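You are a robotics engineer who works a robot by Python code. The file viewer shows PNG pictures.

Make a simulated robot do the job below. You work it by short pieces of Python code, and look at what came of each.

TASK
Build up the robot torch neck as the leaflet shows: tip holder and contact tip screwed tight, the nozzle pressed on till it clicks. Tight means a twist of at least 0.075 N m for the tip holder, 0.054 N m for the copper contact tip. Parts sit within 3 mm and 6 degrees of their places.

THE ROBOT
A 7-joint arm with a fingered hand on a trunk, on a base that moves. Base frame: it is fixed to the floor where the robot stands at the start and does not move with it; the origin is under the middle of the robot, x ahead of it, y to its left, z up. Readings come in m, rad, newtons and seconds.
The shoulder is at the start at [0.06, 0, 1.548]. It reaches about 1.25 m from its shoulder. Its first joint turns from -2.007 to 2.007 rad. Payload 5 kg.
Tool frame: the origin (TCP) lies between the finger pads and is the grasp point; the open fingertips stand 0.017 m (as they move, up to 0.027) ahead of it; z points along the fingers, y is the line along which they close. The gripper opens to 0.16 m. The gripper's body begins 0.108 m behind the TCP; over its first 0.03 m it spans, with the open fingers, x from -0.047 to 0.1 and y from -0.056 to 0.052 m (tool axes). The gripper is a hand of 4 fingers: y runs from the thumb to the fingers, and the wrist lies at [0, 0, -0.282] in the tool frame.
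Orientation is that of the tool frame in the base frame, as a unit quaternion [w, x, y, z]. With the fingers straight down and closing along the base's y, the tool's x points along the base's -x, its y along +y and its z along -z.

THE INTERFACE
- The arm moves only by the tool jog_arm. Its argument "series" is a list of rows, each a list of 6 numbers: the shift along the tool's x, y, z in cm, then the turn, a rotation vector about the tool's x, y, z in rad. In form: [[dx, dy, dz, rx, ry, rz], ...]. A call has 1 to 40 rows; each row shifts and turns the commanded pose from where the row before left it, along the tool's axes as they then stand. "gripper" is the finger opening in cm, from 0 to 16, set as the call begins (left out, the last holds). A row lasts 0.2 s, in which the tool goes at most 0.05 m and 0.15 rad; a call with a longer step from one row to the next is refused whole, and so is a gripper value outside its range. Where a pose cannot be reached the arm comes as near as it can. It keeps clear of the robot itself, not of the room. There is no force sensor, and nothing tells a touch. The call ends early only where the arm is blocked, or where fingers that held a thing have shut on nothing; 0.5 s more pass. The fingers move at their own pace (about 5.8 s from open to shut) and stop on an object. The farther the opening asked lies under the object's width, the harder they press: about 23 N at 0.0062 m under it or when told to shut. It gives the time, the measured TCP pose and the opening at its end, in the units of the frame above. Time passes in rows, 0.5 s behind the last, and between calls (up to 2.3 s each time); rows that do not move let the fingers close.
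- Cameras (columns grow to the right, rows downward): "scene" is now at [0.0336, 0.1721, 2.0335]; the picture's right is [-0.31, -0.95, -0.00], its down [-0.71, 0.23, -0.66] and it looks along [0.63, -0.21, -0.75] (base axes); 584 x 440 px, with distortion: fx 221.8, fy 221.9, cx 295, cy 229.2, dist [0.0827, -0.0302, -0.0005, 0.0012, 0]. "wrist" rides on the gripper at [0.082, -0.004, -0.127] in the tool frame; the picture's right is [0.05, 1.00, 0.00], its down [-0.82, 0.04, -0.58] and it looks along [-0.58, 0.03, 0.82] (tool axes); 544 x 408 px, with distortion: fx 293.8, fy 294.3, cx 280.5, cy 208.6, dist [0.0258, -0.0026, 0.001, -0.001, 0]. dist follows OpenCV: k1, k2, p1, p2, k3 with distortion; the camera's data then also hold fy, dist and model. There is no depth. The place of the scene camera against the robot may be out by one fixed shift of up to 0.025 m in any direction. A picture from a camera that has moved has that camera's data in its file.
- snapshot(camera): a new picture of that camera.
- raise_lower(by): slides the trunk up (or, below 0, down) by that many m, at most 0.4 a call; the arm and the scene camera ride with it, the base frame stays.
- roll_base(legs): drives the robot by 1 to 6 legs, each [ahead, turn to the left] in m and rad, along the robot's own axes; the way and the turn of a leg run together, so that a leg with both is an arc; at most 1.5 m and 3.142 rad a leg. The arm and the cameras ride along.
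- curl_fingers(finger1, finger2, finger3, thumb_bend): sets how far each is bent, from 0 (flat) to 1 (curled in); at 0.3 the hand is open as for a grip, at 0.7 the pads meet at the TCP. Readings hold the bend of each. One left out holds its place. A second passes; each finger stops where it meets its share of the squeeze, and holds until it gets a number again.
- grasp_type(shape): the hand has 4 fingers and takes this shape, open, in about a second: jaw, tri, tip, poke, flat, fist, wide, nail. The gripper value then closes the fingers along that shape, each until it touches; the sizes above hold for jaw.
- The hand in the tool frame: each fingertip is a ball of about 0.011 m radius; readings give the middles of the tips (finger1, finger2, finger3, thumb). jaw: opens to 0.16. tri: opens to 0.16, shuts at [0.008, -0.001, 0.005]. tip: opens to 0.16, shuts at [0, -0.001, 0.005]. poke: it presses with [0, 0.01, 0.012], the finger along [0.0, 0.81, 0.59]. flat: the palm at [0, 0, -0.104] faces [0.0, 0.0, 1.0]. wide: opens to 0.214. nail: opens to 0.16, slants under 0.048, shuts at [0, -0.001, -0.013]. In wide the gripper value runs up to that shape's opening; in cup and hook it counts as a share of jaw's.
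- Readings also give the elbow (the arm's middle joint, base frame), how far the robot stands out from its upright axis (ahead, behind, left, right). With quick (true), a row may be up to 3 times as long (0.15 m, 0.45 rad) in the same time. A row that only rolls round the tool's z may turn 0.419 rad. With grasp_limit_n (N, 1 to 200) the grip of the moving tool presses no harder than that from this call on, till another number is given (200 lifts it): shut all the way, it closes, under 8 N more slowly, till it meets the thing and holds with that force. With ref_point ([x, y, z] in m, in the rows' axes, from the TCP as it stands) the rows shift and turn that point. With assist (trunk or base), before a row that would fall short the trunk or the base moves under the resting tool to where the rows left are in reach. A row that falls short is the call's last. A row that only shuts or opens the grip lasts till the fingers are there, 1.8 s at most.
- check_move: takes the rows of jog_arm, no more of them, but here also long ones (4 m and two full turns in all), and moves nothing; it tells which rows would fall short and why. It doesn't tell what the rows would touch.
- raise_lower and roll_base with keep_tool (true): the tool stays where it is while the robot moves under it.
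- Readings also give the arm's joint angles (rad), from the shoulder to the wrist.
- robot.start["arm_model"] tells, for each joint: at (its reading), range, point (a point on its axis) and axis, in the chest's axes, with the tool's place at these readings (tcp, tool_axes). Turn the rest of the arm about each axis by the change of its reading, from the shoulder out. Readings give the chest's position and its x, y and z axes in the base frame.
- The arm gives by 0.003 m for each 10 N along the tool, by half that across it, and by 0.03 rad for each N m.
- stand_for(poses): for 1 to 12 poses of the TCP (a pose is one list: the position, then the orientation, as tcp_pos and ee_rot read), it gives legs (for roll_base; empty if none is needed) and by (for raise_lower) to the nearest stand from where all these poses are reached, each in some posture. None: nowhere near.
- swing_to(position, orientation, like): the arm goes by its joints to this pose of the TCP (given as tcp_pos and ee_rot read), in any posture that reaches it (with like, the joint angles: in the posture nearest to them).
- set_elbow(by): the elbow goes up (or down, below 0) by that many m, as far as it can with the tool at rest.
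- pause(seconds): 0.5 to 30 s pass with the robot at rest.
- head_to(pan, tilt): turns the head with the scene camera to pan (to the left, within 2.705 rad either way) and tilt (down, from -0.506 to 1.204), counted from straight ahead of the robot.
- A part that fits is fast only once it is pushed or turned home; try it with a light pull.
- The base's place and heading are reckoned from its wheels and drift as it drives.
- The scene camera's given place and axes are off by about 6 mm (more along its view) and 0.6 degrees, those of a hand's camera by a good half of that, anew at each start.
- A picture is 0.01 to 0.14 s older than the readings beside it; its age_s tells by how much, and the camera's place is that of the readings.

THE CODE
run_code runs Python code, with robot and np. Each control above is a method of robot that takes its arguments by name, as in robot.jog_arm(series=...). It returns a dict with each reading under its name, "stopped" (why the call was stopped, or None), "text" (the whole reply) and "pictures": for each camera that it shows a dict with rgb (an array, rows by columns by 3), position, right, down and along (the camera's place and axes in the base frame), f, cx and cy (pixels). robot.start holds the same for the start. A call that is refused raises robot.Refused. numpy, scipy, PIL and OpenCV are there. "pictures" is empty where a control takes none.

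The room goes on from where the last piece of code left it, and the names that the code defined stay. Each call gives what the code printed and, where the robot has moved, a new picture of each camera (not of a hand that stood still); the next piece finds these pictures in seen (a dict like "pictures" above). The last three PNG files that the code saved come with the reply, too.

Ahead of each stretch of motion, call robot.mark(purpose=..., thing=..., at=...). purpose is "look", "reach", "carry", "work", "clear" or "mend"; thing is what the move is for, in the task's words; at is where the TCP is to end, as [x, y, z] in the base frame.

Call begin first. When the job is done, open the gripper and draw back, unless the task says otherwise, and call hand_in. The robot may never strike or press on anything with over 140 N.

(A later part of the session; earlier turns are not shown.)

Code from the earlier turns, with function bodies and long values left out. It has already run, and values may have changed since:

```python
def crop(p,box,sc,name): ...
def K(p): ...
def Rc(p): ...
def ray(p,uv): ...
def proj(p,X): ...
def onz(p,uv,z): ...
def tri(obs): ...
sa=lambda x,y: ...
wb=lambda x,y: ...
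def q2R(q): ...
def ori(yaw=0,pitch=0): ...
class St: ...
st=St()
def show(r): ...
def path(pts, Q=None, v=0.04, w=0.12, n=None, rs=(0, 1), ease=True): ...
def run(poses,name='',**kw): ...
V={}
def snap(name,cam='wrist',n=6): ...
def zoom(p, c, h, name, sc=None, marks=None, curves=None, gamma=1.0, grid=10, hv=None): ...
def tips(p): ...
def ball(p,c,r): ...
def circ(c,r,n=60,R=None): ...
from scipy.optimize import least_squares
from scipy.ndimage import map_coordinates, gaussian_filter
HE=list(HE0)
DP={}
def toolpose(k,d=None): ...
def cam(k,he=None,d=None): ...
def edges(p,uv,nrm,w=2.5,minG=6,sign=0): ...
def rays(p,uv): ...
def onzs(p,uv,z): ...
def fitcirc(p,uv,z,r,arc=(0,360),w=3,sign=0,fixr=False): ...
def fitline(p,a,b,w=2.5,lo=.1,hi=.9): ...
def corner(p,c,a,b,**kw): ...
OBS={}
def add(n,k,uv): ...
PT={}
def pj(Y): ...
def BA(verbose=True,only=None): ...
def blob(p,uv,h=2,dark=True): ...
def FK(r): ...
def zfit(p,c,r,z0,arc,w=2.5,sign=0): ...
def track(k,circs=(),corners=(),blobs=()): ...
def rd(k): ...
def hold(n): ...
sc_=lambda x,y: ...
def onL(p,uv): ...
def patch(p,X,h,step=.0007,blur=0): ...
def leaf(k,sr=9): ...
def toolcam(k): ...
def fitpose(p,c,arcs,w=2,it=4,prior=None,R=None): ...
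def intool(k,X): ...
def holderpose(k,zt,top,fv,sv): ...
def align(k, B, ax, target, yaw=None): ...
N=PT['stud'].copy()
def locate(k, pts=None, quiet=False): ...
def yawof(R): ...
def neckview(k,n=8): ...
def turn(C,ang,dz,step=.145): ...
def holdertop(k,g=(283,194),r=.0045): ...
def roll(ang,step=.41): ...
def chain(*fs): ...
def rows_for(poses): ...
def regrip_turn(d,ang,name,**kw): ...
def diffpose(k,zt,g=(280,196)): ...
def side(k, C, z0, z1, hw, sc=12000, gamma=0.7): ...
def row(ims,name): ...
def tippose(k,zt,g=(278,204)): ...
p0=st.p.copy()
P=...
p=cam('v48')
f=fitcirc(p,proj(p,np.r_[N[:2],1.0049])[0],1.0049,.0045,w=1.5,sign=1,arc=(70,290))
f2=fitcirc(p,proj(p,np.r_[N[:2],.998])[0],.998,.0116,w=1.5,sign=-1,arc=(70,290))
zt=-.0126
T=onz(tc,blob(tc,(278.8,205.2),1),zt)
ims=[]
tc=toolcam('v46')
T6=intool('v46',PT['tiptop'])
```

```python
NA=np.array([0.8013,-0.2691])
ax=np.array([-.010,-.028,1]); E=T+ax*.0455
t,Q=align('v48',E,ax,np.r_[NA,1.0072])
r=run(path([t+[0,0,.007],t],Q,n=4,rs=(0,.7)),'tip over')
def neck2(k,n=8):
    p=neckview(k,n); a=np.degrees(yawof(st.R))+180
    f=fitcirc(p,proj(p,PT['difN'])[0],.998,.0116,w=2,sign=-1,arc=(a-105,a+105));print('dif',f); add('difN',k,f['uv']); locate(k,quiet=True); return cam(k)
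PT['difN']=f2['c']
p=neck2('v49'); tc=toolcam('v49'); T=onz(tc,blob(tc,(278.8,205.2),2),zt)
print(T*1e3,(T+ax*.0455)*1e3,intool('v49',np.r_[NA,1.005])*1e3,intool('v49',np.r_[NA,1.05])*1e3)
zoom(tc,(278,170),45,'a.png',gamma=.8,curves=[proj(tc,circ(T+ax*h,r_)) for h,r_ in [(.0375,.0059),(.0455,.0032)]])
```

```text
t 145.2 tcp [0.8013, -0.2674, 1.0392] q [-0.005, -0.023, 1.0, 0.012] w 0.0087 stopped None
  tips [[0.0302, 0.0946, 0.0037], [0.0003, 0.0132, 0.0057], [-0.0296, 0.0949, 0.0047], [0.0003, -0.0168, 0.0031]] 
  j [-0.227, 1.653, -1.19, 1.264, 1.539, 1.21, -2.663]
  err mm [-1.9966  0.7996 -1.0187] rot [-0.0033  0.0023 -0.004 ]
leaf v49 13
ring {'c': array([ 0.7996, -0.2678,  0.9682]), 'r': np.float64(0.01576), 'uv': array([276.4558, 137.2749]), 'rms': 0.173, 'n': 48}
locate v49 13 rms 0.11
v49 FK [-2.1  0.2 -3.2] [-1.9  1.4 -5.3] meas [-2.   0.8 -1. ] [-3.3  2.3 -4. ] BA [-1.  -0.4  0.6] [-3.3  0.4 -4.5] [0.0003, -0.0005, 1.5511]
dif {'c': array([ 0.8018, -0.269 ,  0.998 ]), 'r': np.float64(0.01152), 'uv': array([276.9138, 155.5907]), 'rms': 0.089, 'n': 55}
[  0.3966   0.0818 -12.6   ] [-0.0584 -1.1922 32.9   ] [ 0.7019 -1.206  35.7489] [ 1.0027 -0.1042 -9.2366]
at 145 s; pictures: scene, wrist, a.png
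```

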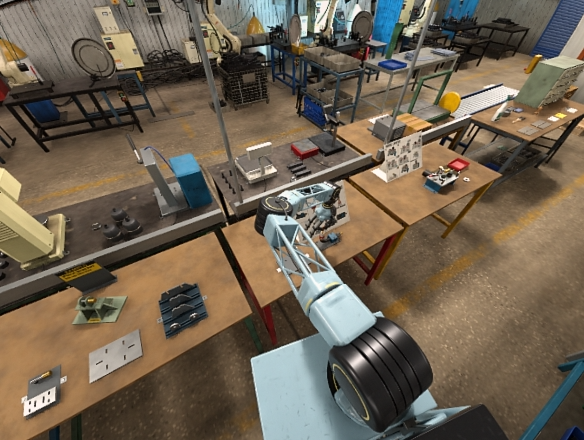

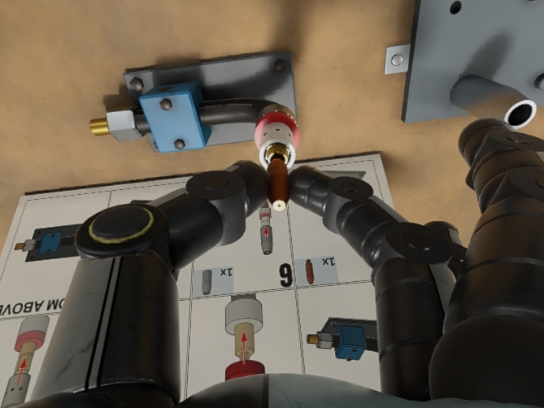

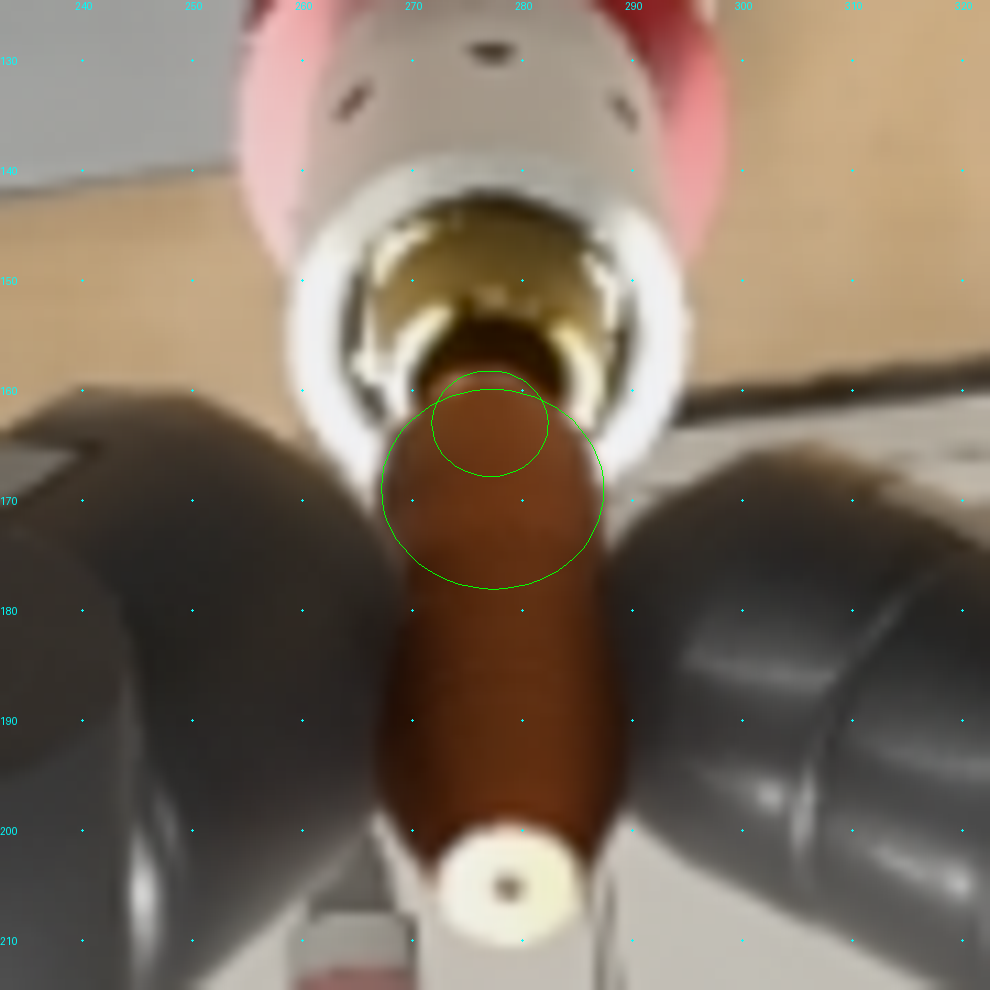

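```python
p0=st.p+st.R.apply([.0006,0,0]);p0[2]=st.p[2]
r=run([(p0+[0,0,-d],st.R) for d in [.001,.0025,.004,.0055,.007,.008]],'tip in')
def tiptop(k,g=(278.8,205.2)):
    p=cam(k); u=blob(p,g,2); o,d=ray(p,u); X=o+d*((NA-o[:2])@d[:2])/(d[:2]@d[:2])
    print('tip top',u,'z',X[2].round(4),'lat',((X[:2]-NA)*1e3).round(2),'tool',(intool(k,X)*1e3).round(2),'mouth',(intool(k,np.r_[NA,1.005])*1e3).round(2)); return X
p=neck2('v50'); tiptop('v50'); tc=toolcam('v50')
zoom(tc,(278,170),45,'a.png',gamma=.8,curves=[proj(tc,circ(T+ax*h,r_)) for h,r_ in [(0,.0033),(.0375,.0059)]])
```

```text
t 146.7 tcp [0.8028, -0.2679, 1.0336] q [-0.004, -0.023, 1.0, 0.012] w 0.0087 stopped None
  tips [[0.0302, 0.0946, 0.0037], [0.0003, 0.0132, 0.0057], [-0.0296, 0.0949, 0.0047], [0.0003, -0.0168, 0.0031]] 
  j [-0.223, 1.658, -1.183, 1.257, 1.541, 1.201, -2.662]
  err mm [0.1026 0.3296 1.3813] rot [-0.0033  0.0003 -0.004 ]
leaf v50 13
ring {'c': array([ 0.8021, -0.2684,  0.9682]), 'r': np.float64(0.01586), 'uv': array([276.3365, 141.5444]), 'rms': 0.203, 'n': 49}
locate v50 13 rms 0.16
v50 FK [-1.  -0.1 -1.3] [-2.  -0.7 -5.2] meas [0.1 0.3 1.4] [-3.3  0.3 -4. ] BA [-0.9 -0.3  2.1] [-3.5 -0.4 -4.3] [-0.0, -0.0004, 1.5511]
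dif {'c': array([ 0.8021, -0.2689,  0.998 ]), 'r': np.float64(0.01152), 'uv': array([276.882 , 161.3013]), 'rms': 0.227, 'n': 32}
tip top [278.5182 205.6041] z 1.0469 lat [-0.01  0.09] tool [  0.36  -0.02 -12.82] mouth [ 0.14 -1.15 29.06]
at 147 s; pictures: scene, wrist, a.png
```

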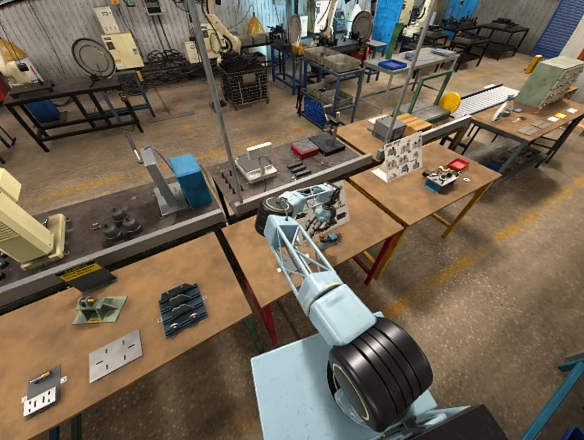

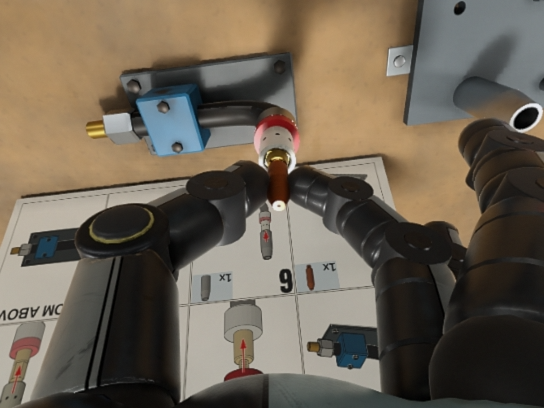

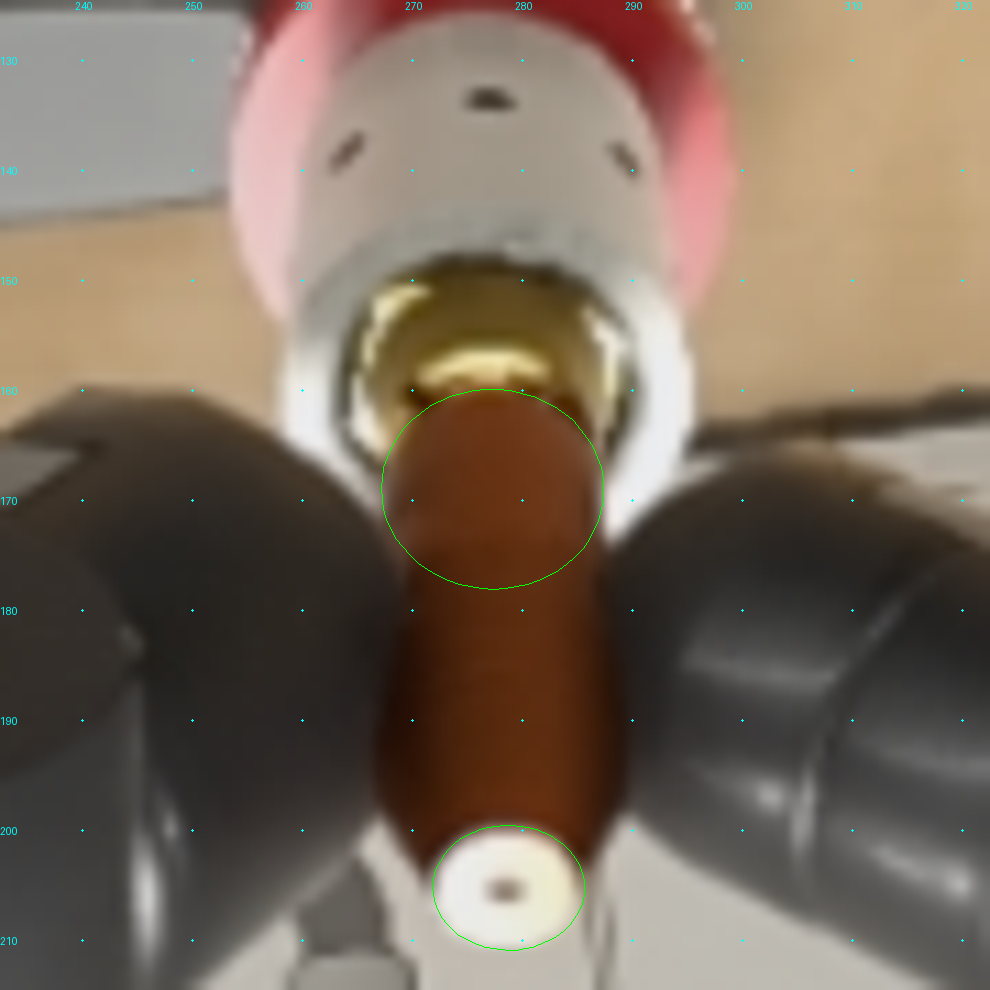

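```python
robot.mark(purpose='work',thing='contact tip',at=[N[0],N[1],1.029])
C=st.p+st.R.apply(intool('v50',np.r_[NA,1.029]));print(C)
P=turn(C,-5.2,-.0005);print(len(P),robot.check_move(series=rows_for(P))['text'])
r=run(P,'tip turn 1',gripper=0,grasp_limit_n=10)
p=neck2('v51'); tiptop('v51'); zoom(p,(278,175),45,'a.png',gamma=.8)
```

```text
[ 0.8024 -0.2687  1.0271]
36 every row is in reach
fingertips at the last pose, as now bent (base frame): [[0.703, -0.255, 1.031], [0.79, -0.263, 1.026], [0.728, -0.201, 1.03], [0.817, -0.276, 1.029]]
t 154.2 tcp [0.8006, -0.2679, 1.0319] q [-0.011, -0.534, 0.845, 0.011] w 0.0069 stopped None
  tips [[0.0302, 0.0946, 0.0037], [-0.0006, 0.0135, 0.0068], [-0.0296, 0.0949, 0.0047], [-0.0003, -0.0156, 0.0036]] 
  j [-0.232, 1.672, -1.211, 1.244, 1.527, 1.222, 2.566]
  err mm [-1.568   0.3159  0.1813] rot [ 0.0014  0.0026 -0.006 ]
leaf v51 4
ring {'c': array([ 0.8003, -0.2692,  0.9682]), 'r': np.float64(0.01566), 'uv': array([276.0895, 141.5959]), 'rms': 0.096, 'n': 55}
locate v51 5 rms 0.12
v51 FK [-1.3  0.   2.4] [ 2.4  5.1 -4.9] meas [-1.6  0.3  0.2] [ 1.4  2.6 -6. ] BA [-0.8  0.3  1.1] [-0.1  1.3 17.4] [0.0004, 0.0005, 1.5453]
dif {'c': array([ 0.8017, -0.2682,  0.998 ]), 'r': np.float64(0.01258), 'uv': array([276.7117, 161.729 ]), 'rms': 0.445, 'n': 14}
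tip top [279.312  205.3651] z 1.0459 lat [-0.16  0.05] tool [  0.87   0.33 -13.34] mouth [ 0.63 -1.02 27.56]
at 154 s; pictures: scene, wrist, a.png
```

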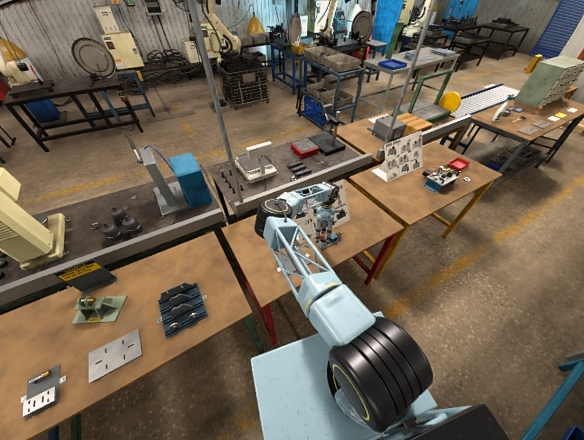

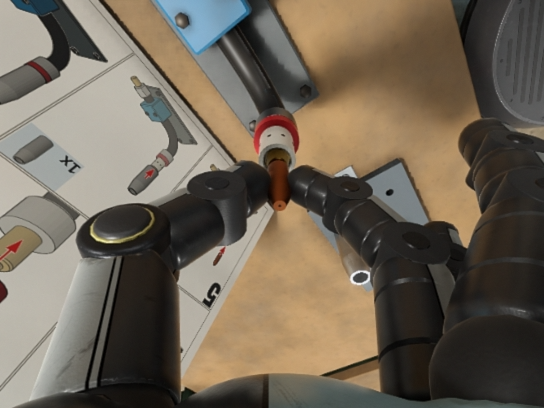

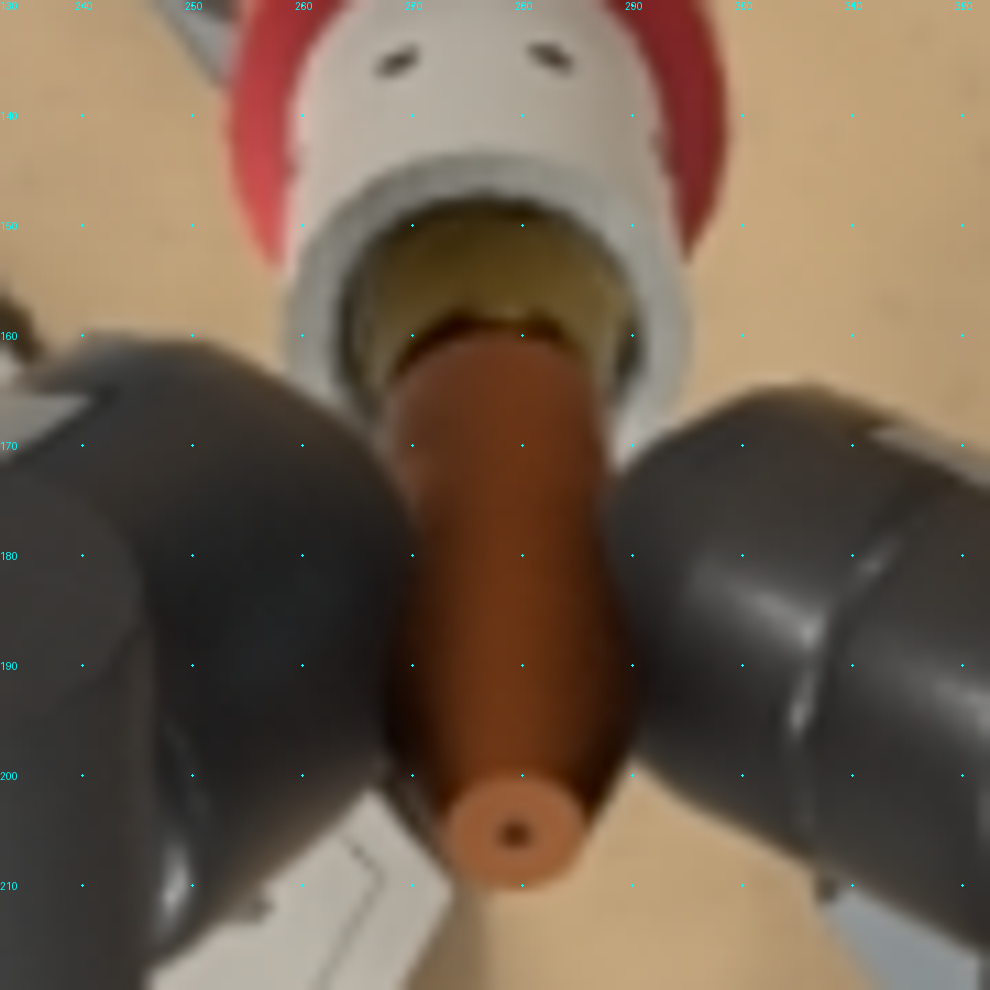

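```python
tg=np.r_[NA+[.0008,0],1.0305]
P=chain(lambda:hold(1),lambda:path([tg],ori(.05-5.2,0),n=2),lambda:roll(-5.2))
r=run(P,'wind back',gripper=2.2)
def tipview(k,z,name):
    p=neck2(k,10); X=tiptop(k,proj(p,np.r_[NA,z])[0]); zoom(p,(278,175),45,name,gamma=.8); return intool(k,np.r_[NA,X[2]-.019]),X[2]
d,z=tipview('v52',1.0459,'a.png');print(d*1e3)
def stroke(d,ang,name,step=.2,**kw):
    t=st.p+st.R.apply([.7*d[0],.7*(d[1]-.0001),np.clip(d[2]-.0045,0,.002)])
    return run(chain(lambda:[(t,st.R)],lambda:hold(2),lambda:roll(ang,step)),name,gripper=0,**kw)
if np.hypot(*d[:2])<.002 and 1.044<z<1.047:
    r=stroke(d,5.2,'tip turn 2',grasp_limit_n=12); d,z=tipview('v53',z-.001,'b.png')
```

```text
t 159.4 tcp [0.8022, -0.2691, 1.0308] q [0.0, -0.027, 1.0, -0.001] w 0.0237 stopped None
  tips [[0.0297, 0.1237, -0.0155], [-0.0001, 0.0223, 0.0065], [-0.0299, 0.1244, -0.0152], [-0.0006, -0.0243, 0.005]] 
  j [-0.243, 1.67, -1.199, 1.272, 1.555, 1.183, -2.67]
  err mm [0.1 0.  0.3] rot [-0.002 -0.     0.004]
leaf v52 12
ring {'c': array([ 0.8016, -0.2686,  0.9682]), 'r': np.float64(0.01587), 'uv': array([280.2302, 142.8088]), 'rms': 0.139, 'n': 55}
locate v52 12 rms 0.15
v52 FK [-0.1  0.1 -1.1] [-4.8  0.4  5. ] meas [0.1 0.  0.3] [-2. -0.  4.] BA [-0.5 -0.7  1.2] [  0.6  -0.6 -16.8] [0.0002, -0.0001, 1.5497]
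dif {'c': array([ 0.8017, -0.2691,  0.998 ]), 'r': np.float64(0.01154), 'uv': array([280.079 , 162.6168]), 'rms': 0.087, 'n': 44}
tip top [280.52  208.183] z 1.0465 lat [-0.02  0.2 ] tool [  0.28   0.94 -14.78] mouth [ 0.3   0.71 26.68]
[0.288  0.7277 4.2199]
t 167.3 tcp [0.8007, -0.2701, 1.0292] q [-0.001, -0.536, 0.844, 0.003] w 0.0089 stopped None
  tips [[0.0296, 0.099, 0.0034], [-0.0001, 0.0145, 0.0063], [-0.0299, 0.0946, 0.0037], [0.0, -0.0158, 0.0038]] 
  j [-0.241, 1.667, -1.201, 1.276, 1.555, 1.194, 2.532]
  err mm [-1.1767 -1.4287 -1.3   ] rot [ 0.004   0.0049 -0.0016]
leaf v53 7
ring {'c': array([ 0.8006, -0.2703,  0.9682]), 'r': np.float64(0.01583), 'uv': array([278.7568, 144.031 ]), 'rms': 0.098, 'n': 52}
locate v53 8 rms 0.08
v53 FK [-2.1 -0.9  1.7] [ 2.9  3.9 -2.5] meas [-1.2 -1.4 -1.3] [ 4.   4.9 -1.6] BA [-0.5 -0.6 -0.2] [ 3.7  3.4 -3. ] [0.0002, -0.0013, 1.547]
dif {'c': array([ 0.8016, -0.2692,  0.998 ]), 'r': np.float64(0.0123), 'uv': array([278.3367, 163.6239]), 'rms': 0.353, 'n': 15}
tip top [278.9485 209.7285] z 1.0459 lat [-0.05  0.02] tool [ -0.12   0.22 -15.52] mouth [-0.06 -0.02 25.33]
at 167 s; pictures: scene, wrist, a.png, b.png
```

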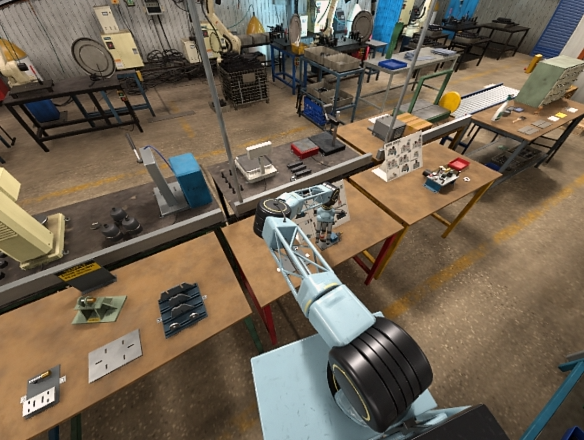

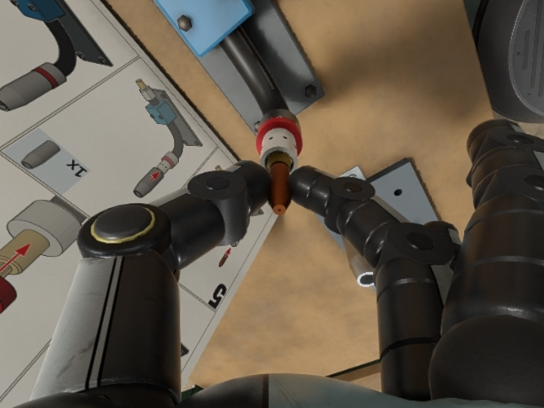

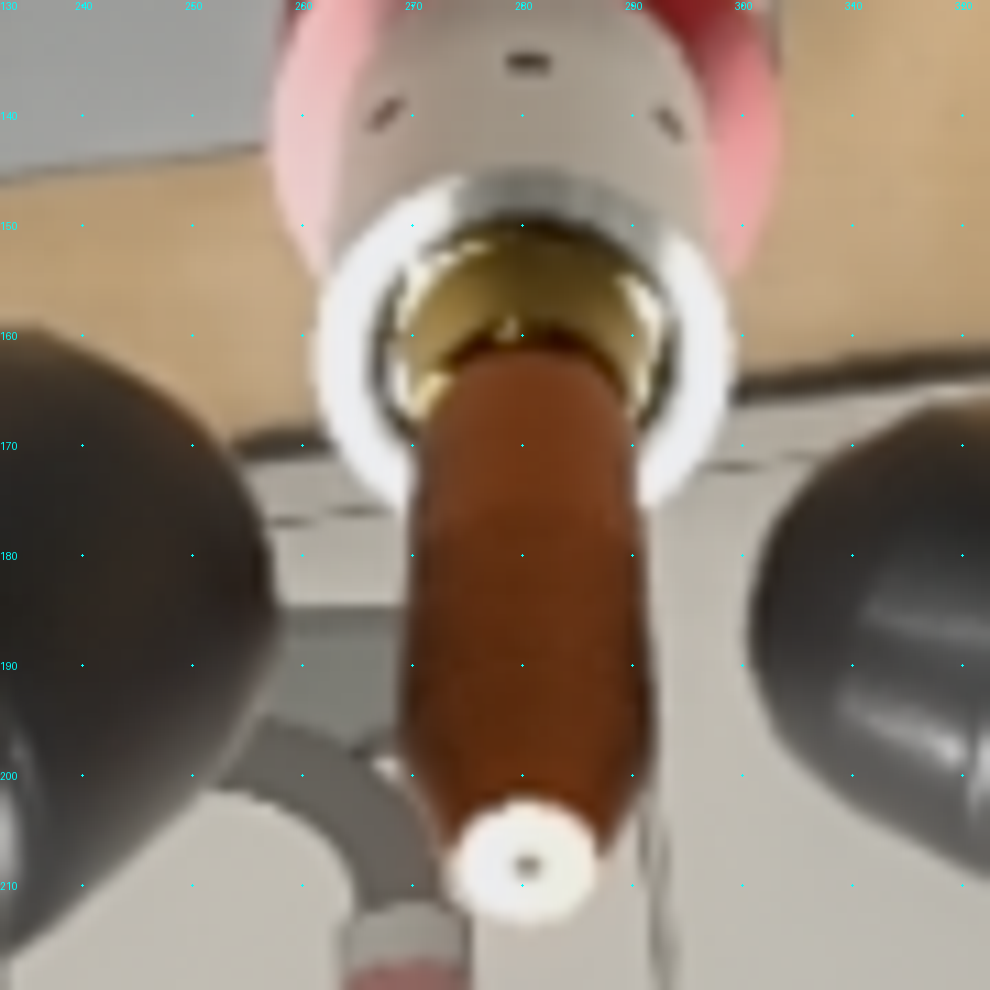

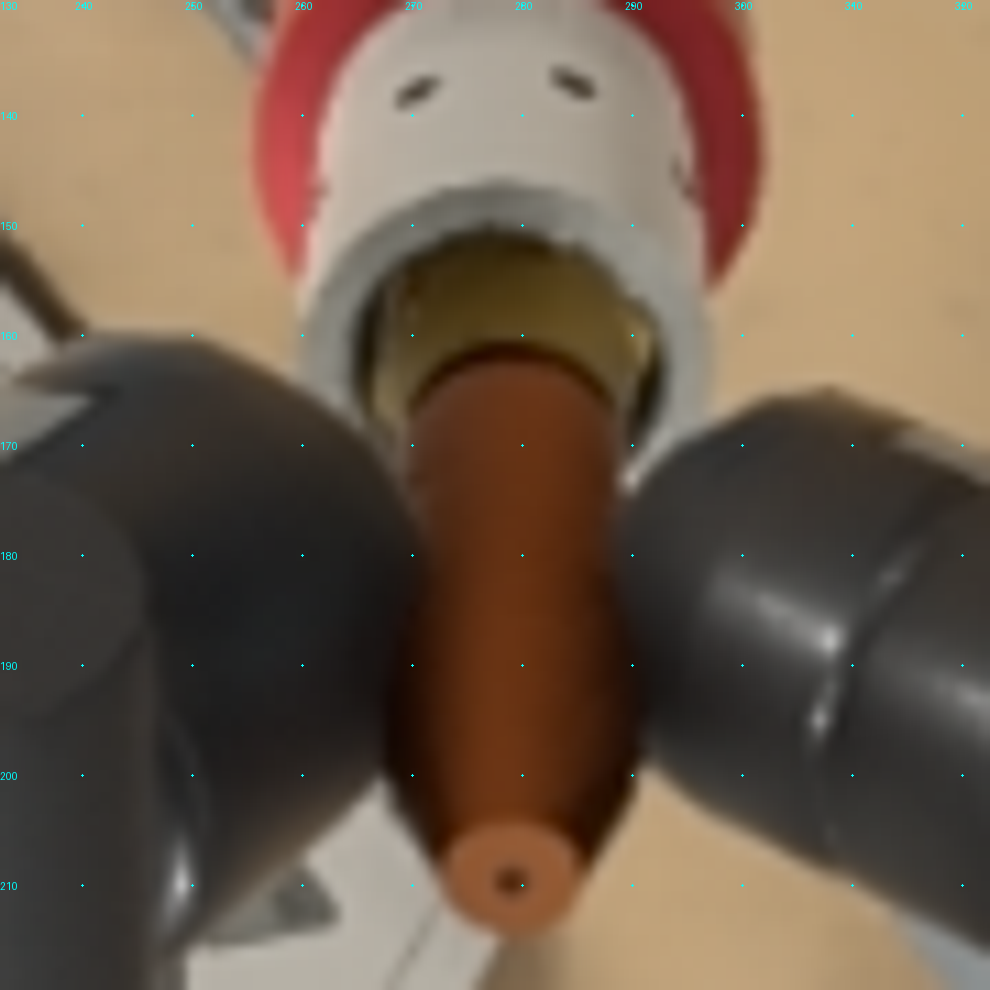

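```python
def locate(k,quiet=False):
    names=[n for n in OBS if k in OBS[n] and n in PT and n!='difN']
    X=np.array([PT[n] for n in names]);UV=np.array([OBS[n][k] for n in names])
    def res(x):
        t,R=toolpose(k,x/1e3); Y=(R*HE[1]).inv().apply(X-t-R.apply(HE[0])); return np.r_[((pj(Y)-UV)/.15).ravel(),x[:3]/.9,x[3:]/[2,2,20]]
    f=least_squares(res,np.zeros(6),loss='soft_l1',f_scale=2); DP[k]=f.x/1e3
    if not quiet: print('locate',k,len(names),'rms',(f.fun[:-6].std()*.15).round(2),'off',((toolpose(k)[0]-V[k]['cmd'][0])*1e3).round(1),((toolpose(k)[1]*V[k]['cmd'][1].inv()).as_rotvec()*1e3).round(1))
import io,contextlib
def refine(k):
    with contextlib.redirect_stdout(io.StringIO()):
        leaf(k,14); locate(k); leaf(k); p=cam(k); a=np.degrees(yawof(V[k]['cmd'][1]))+180
        f=fitcirc(p,proj(p,PT['ringN'])[0],PT['ringN'][2],.0159,w=2,arc=(a-100,a+100),fixr=True);add('ringN',k,f['uv'])
    locate(k)
def holes(k):
    p=cam(k); g=p['f32'].mean(2); a0=yawof(V[k]['cmd'][1])+np.pi; t=a0+np.radians(np.arange(-40,41,1.)); out=[]
    uv=proj(p,np.c_[NA[0]+.0116*np.cos(t),NA[1]+.0116*np.sin(t),0*t+.983]); v=map_coordinates(gaussian_filter(g,1),[uv[:,1],uv[:,0]],order=1)
    for i in range(1,len(v)-1):
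        if v[i]==v[max(0,i-12):i+13].min() and v[i]<.85*np.median(v):
            u0,v0=np.round(uv[i]).astype(int); w=g[v0-3:v0+4,u0-4:u0+5]; w=np.clip(np.median(w)*.92-w,0,None); Y,X=np.mgrid[-3:4,-4:5]; c=np.array([u0+(w*X).sum()/w.sum(),v0+(w*Y).sum()/w.sum()]); out.append(onz(p,c,.983)[:2]*1e3)
    return np.round(out,2).tolist()
for k,g in [('v50',(278.5,205.6)),('v51',(279.3,205.4)),('v52',(280.5,208.2)),('v53',(279,209.7))]:
    refine(k); tiptop(k,g); print(holes(k))
```

```text
locate v50 13 rms 0.15 off [-0.9 -0.3  2.1] [-3.5 -0.2 -4.3]
tip top [278.5182 205.6041] z 1.0475 lat [-0.03  0.21] tool [  0.6   -0.03 -13.18] mouth [ 0.29 -1.26 29.29]
[[790.12, -269.73]]
locate v51 7 rms 0.06 off [-0.8 -0.   1.2] [ 1.  2. 19.]
tip top [279.312  205.3651] z 1.0464 lat [-0.18  0.06] tool [  0.94   0.33 -13.44] mouth [ 0.64 -1.09 27.91]
[[793.59, -277.64], [802.13, -280.52]]
locate v52 12 rms 0.14 off [-0.4 -0.6  1.2] [  0.2  -0.4 -17.4]
tip top [280.52  208.183] z 1.0466 lat [-0.03  0.37] tool [  0.36   0.94 -14.89] mouth [ 0.36  0.56 26.69]
[[790.29, -269.72]]
locate v53 8 rms 0.07 off [-0.6 -0.5 -0.2] [ 3.2  3.  -3.5]
tip top [278.9485 209.7285] z 1.0459 lat [-0.12  0.05] tool [ -0.06   0.22 -15.61] mouth [ 0.   -0.08 25.26]
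[[793.64, -277.6]]
at 167 s; pictures: none, as the robot has not moved
```

```python
def tipview(k,z,name):
    snap(k,n=12); refine(k); refine(k); p=cam(k); X=tiptop(k,proj(p,np.r_[NA,z])[0]); print('holes',holes(k)); zoom(p,(278,175),45,name,gamma=.8); return intool(k,np.r_[NA,X[2]-.019]),X[2]
def windback(ang=5.2): return run(chain(lambda:hold(1),lambda:roll(-ang)),'wind back',gripper=2.1)
windback(); d,z=tipview('v54',1.0458,'a.png')
if np.hypot(*d[:2])<.002 and 1.044<z<1.0463:
    stroke(d,5.2,'tip turn 3'); d,z=tipview('v55',z-.0008,'a.png')
    if np.hypot(*d[:2])<.002:
        windback(); d,z=tipview('v56',z,'b.png')
        if np.hypot(*d[:2])<.002 and 1.0435<z<1.0455:
            stroke(d,5.2,'tip turn 4'); d,z=tipview('v57',z-.0008,'a.png')
```

```text
t 172.2 tcp [0.8017, -0.2673, 1.0319] q [0.001, -0.03, 1.0, 0.002] w 0.0201 stopped None
  tips [[0.0301, 0.1247, -0.0148], [-0.0002, 0.0204, 0.007], [-0.0302, 0.125, -0.0149], [-0.0003, -0.0231, 0.0037]] 
  j [-0.241, 1.665, -1.194, 1.276, 1.557, 1.187, -2.681]
  err mm [-0.1767  1.3713  1.4   ] rot [ 0.004  -0.0019  0.01  ]
locate v54 12 rms 0.13 off [-0.2 -0.   1.5] [  2.   -1.9 -12.5]
locate v54 12 rms 0.13 off [-0.3 -0.   1.5] [  2.1  -1.9 -12.6]
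tip top [278.1012 206.1171] z 1.0452 lat [-0.01  0.16] tool [  0.32  -0.22 -13.21] mouth [ 0.39 -0.46 27.03]
holes [[790.15, -269.78]]
t 178.4 tcp [0.8014, -0.2681, 1.029] q [-0.001, -0.534, 0.845, -0.001] w 0.0057 stopped None
  tips [[0.0298, 0.094, 0.0041], [0.0005, 0.0126, 0.0079], [-0.0301, 0.0957, 0.0036], [0.0002, -0.016, 0.0041]] 
  j [-0.248, 1.676, -1.21, 1.278, 1.567, 1.194, 2.538]
  err mm [-0.2516  0.9425 -0.2066] rot [-0.0028  0.0006 -0.006 ]
locate v55 8 rms 0.07 off [-0.4  0.7  0.8] [-1.3 -0.3 -6.5]
locate v55 8 rms 0.07 off [-0.4  0.7  0.8] [-1.3 -0.2 -6.5]
tip top [278.0727 207.1619] z 1.0446 lat [-0.14  0.06] tool [  0.7   -0.24 -14.63] mouth [ 0.66 -0.36 25.02]
holes [[793.59, -277.59]]
t 183.4 tcp [0.8002, -0.2677, 1.0302] q [-0.001, -0.025, 1.0, 0.001] w 0.0217 stopped None
  tips [[0.0306, 0.1235, -0.013], [-0.0001, 0.0213, 0.006], [-0.0307, 0.1219, -0.0129], [0.0005, -0.0225, 0.0045]] 
  j [-0.243, 1.67, -1.203, 1.274, 1.56, 1.192, -2.669]
  err mm [-1.4516  1.3425  0.9934] rot [ 0.0019  0.002  -0.    ]
locate v56 12 rms 0.15 off [-0.5 -0.2  1.3] [0.5 1.1 0.8]
locate v56 12 rms 0.15 off [-0.5 -0.2  1.3] [0.5 1.1 0.8]
tip top [279.581  207.6876] z 1.0444 lat [-0.04  0.38] tool [ -0.1    0.51 -13.85] mouth [-0.17  0.11 25.55]
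holes [[790.13, -269.65]]
t 190.5 tcp [0.8018, -0.269, 1.0283] q [0.001, -0.535, 0.845, 0.002] w 0.0081 stopped None
  tips [[0.0304, 0.0969, 0.0038], [-0.0001, 0.0141, 0.0061], [-0.0307, 0.0947, 0.0053], [-0.0004, -0.0162, 0.0034]] 
  j [-0.241, 1.667, -1.196, 1.272, 1.555, 1.189, 2.536]
  err mm [ 0.0486  0.0234 -0.2589] rot [ 0.0044  0.0005 -0.0043]
locate v57 8 rms 0.06 off [ 0.3 -0.1  0.7] [ 3.  -0.7  7.4]
locate v57 8 rms 0.06 off [ 0.3 -0.1  0.7] [ 3.  -0.6  7.4]
tip top [280.454  207.6656] z 1.0435 lat [-0.17  0.07] tool [  0.24   0.91 -14.3 ] mouth [ 0.35  0.7  24.23]
holes [[793.65, -277.64]]
at 190 s; pictures: scene, wrist, b.png, a.png
```

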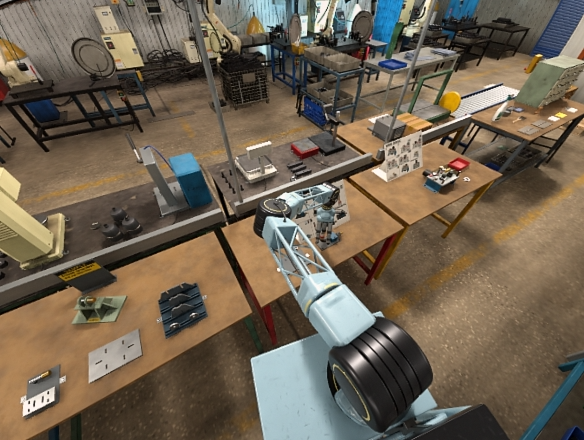

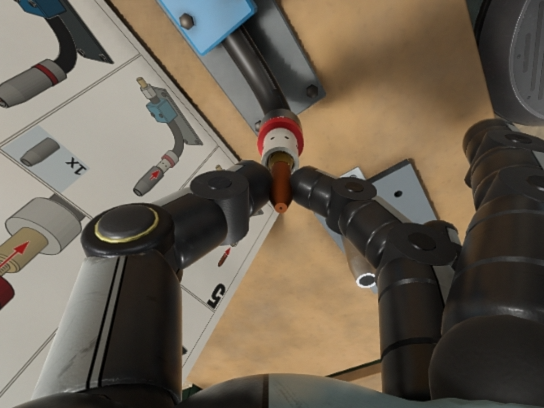

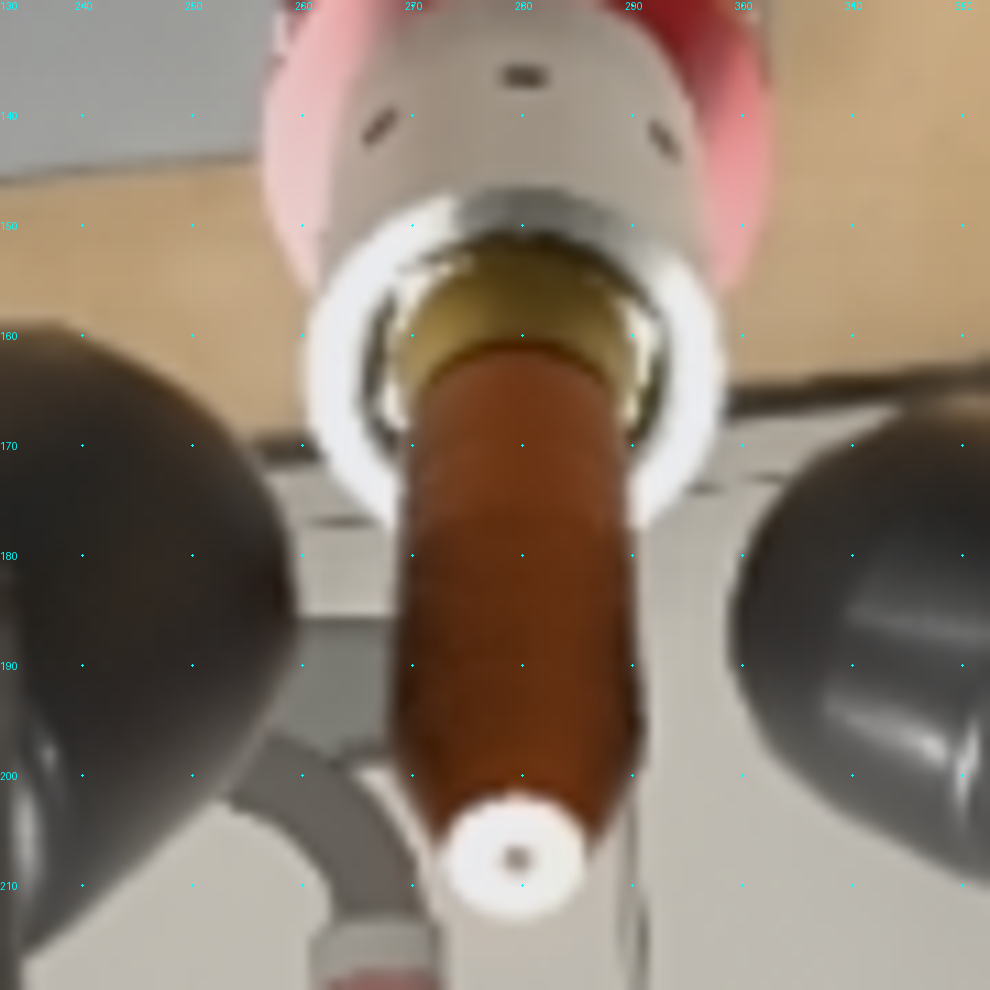

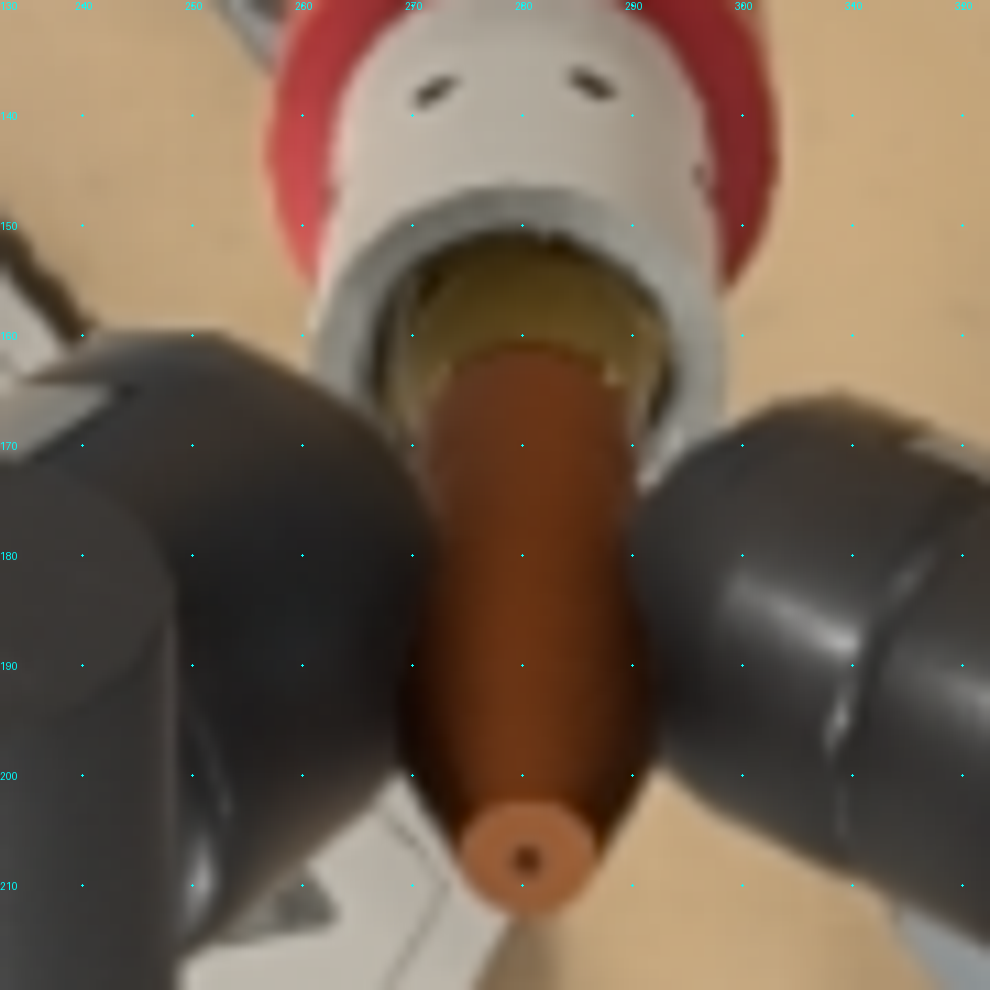

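```python
windback(); d,z=tipview('v58',1.0435,'b.png')
if np.hypot(*d[:2])<.002:
    stroke(d,2.2,'tip turn 5a',grasp_limit_n=15); d,z=tipview('v59',z-.0004,'a.png')
```

```text
t 196.2 tcp [0.8015, -0.2694, 1.0281] q [0.0, -0.024, 1.0, 0.002] w 0.0211 stopped None
  tips [[0.0299, 0.1237, -0.0151], [-0.0002, 0.0222, 0.0058], [-0.0291, 0.1243, -0.0131], [0.0009, -0.0229, 0.0043]] 
  j [-0.239, 1.672, -1.199, 1.271, 1.562, 1.189, -2.669]
  err mm [-0.2514 -0.3766 -0.4589] rot [ 0.004   0.0001 -0.002 ]
locate v58 12 rms 0.14 off [-0.3 -0.9  1.2] [ 2.  -1.6 -0.2]
locate v58 12 rms 0.14 off [-0.3 -0.9  1.2] [ 2.  -1.7 -0.2]
tip top [280.7695 206.9567] z 1.0432 lat [-0.02  0.19] tool [  0.05   1.07 -13.42] mouth [ 0.11  0.81 24.75]
holes [[790.12, -269.68]]
t 199.8 tcp [0.8011, -0.268, 1.0272] q [0.001, 0.88, 0.476, 0.0] w 0.0072 stopped None
  tips [[0.0296, 0.095, 0.0042], [0.0011, 0.0131, 0.0066], [-0.0297, 0.095, 0.0039], [0.0008, -0.0152, 0.0043]] 
  j [-0.243, 1.672, -1.194, 1.272, 1.559, 1.18, -0.469]
  err mm [-0.5732  0.5041 -0.2836] rot [-0.0018 -0.001   0.0001]
locate v59 3 rms 0.04 off [-0.9 -0.2  0.3] [-2.1 -1.  -1.2]
locate v59 3 rms 0.04 off [-0.9 -0.2  0.3] [-2.  -1.  -1.2]
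tip top [279.9991 209.3189] z 1.0431 lat [ 0.04 -0.03] tool [ -0.03   0.71 -15.29] mouth [ 0.02  0.59 22.83]
holes [[809.32, -260.6], [800.97, -257.69]]
at 200 s; pictures: scene, wrist, b.png, a.png
```

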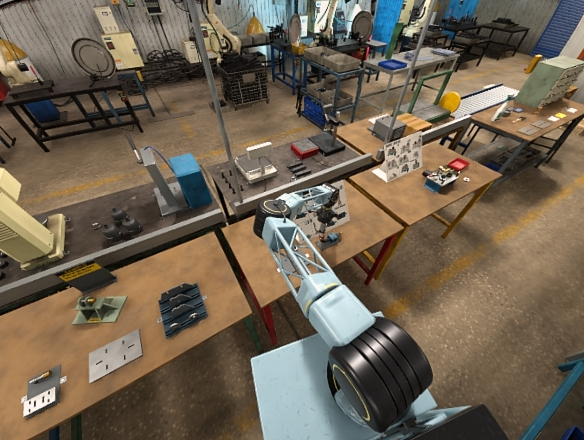

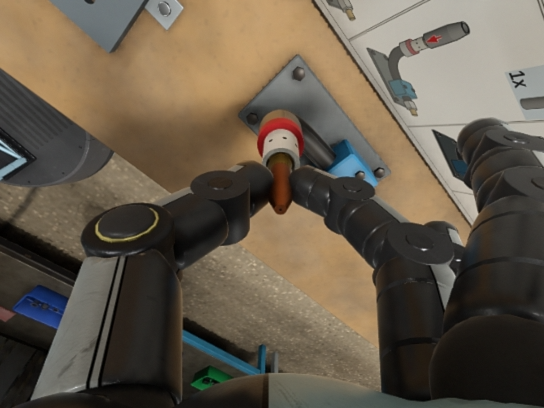

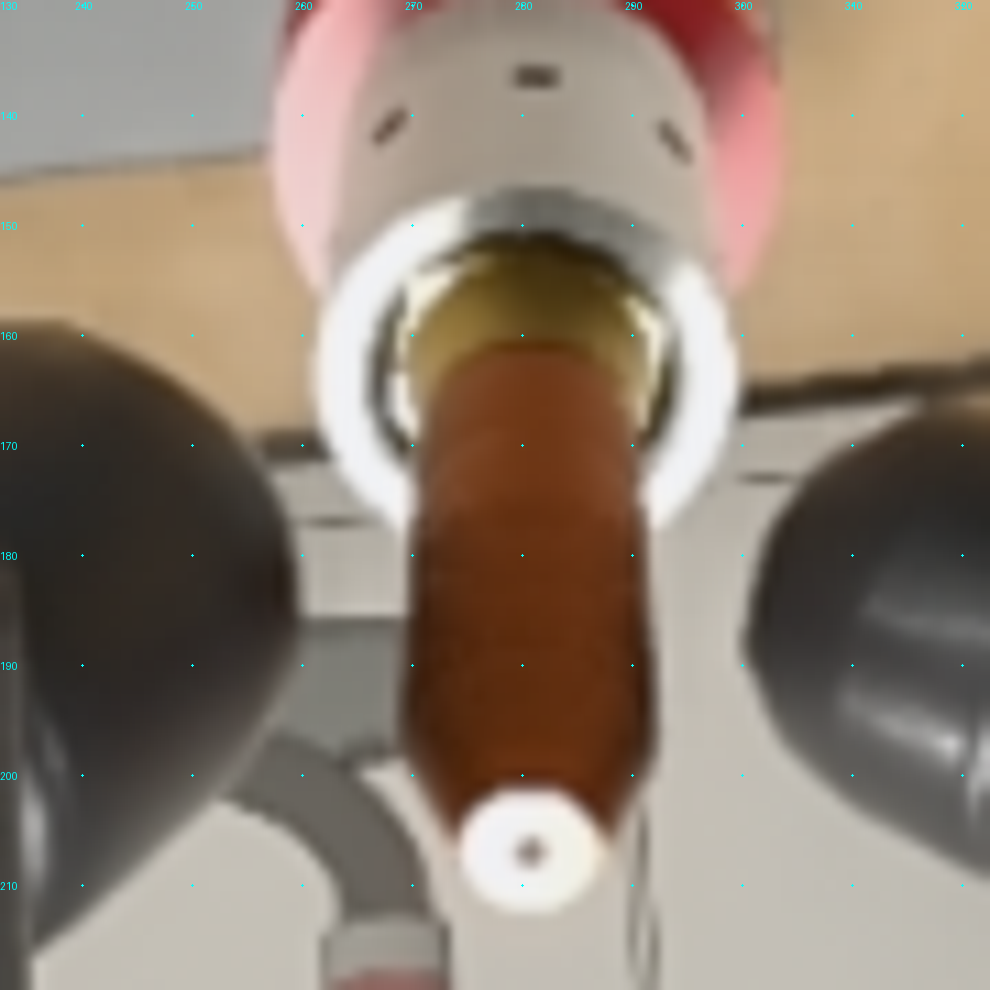

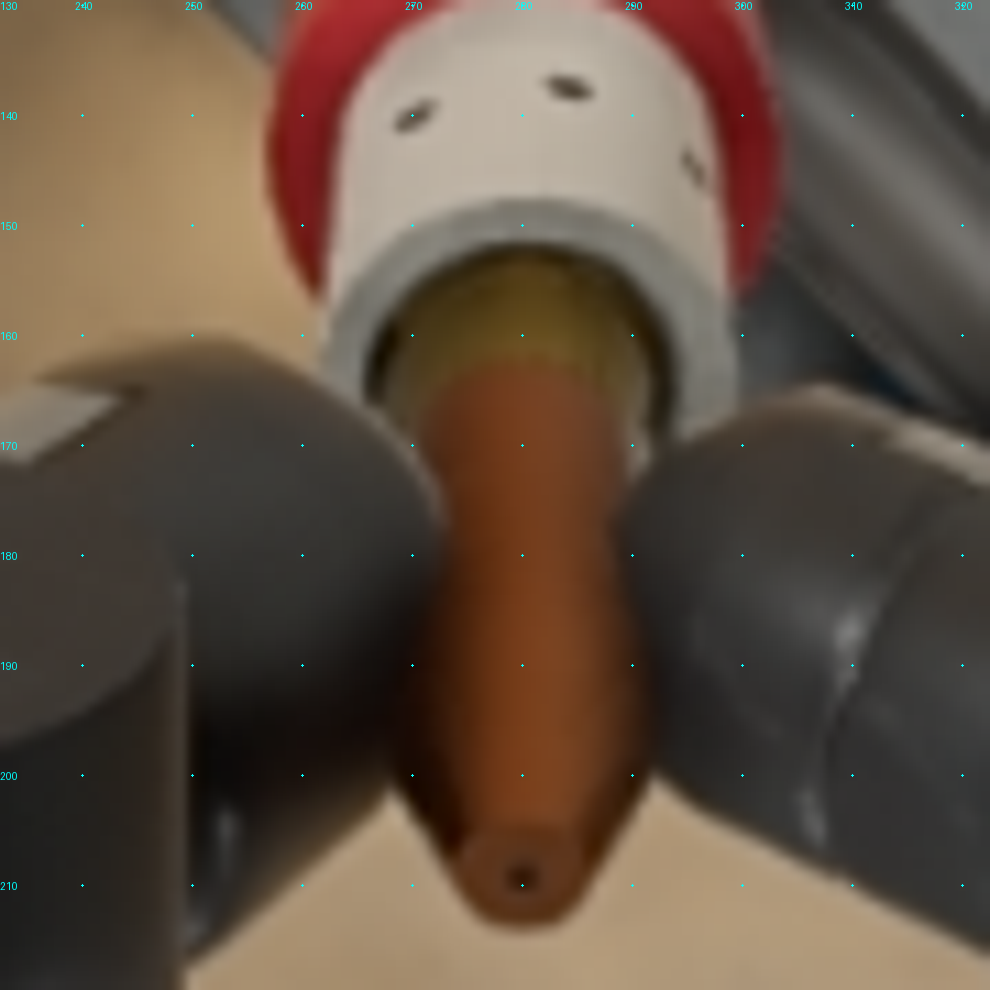

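```python
r=run(roll(1.9,.16),'tip turn 5b'); d,z=tipview('v60',1.0427,'b.png')
if np.hypot(*d[:2])<.0013:
    r=run(roll(1.1,.12),'tip turn 5c'); d,z=tipview('v61',1.0426,'a.png')
```

```text
t 202.7 tcp [0.8014, -0.268, 1.0272] q [0.002, 0.898, -0.44, 0.001] w 0.0069 stopped None
  tips [[0.0296, 0.095, 0.0042], [-0.0001, 0.0137, 0.006], [-0.0297, 0.095, 0.0039], [0.0008, -0.0152, 0.0043]] 
  j [-0.244, 1.669, -1.196, 1.276, 1.557, 1.178, 1.433]
  err mm [-0.2732  0.5041 -0.2836] rot [-0.0045 -0.     -0.0028]
locate v60 7 rms 0.63 off [-1.8  2.4  0.4] [ -8.9  -1.5 -19.5]
locate v60 7 rms 0.63 off [-1.8  2.4  0.4] [ -8.8  -1.6 -19.5]
tip top [279.6429 200.2333] z 1.0406 lat [0.28 0.24] tool [  3.36   0.36 -12.67] mouth [ 3.1   0.58 22.94]
holes []
at 203 s; pictures: scene, wrist, b.png
```

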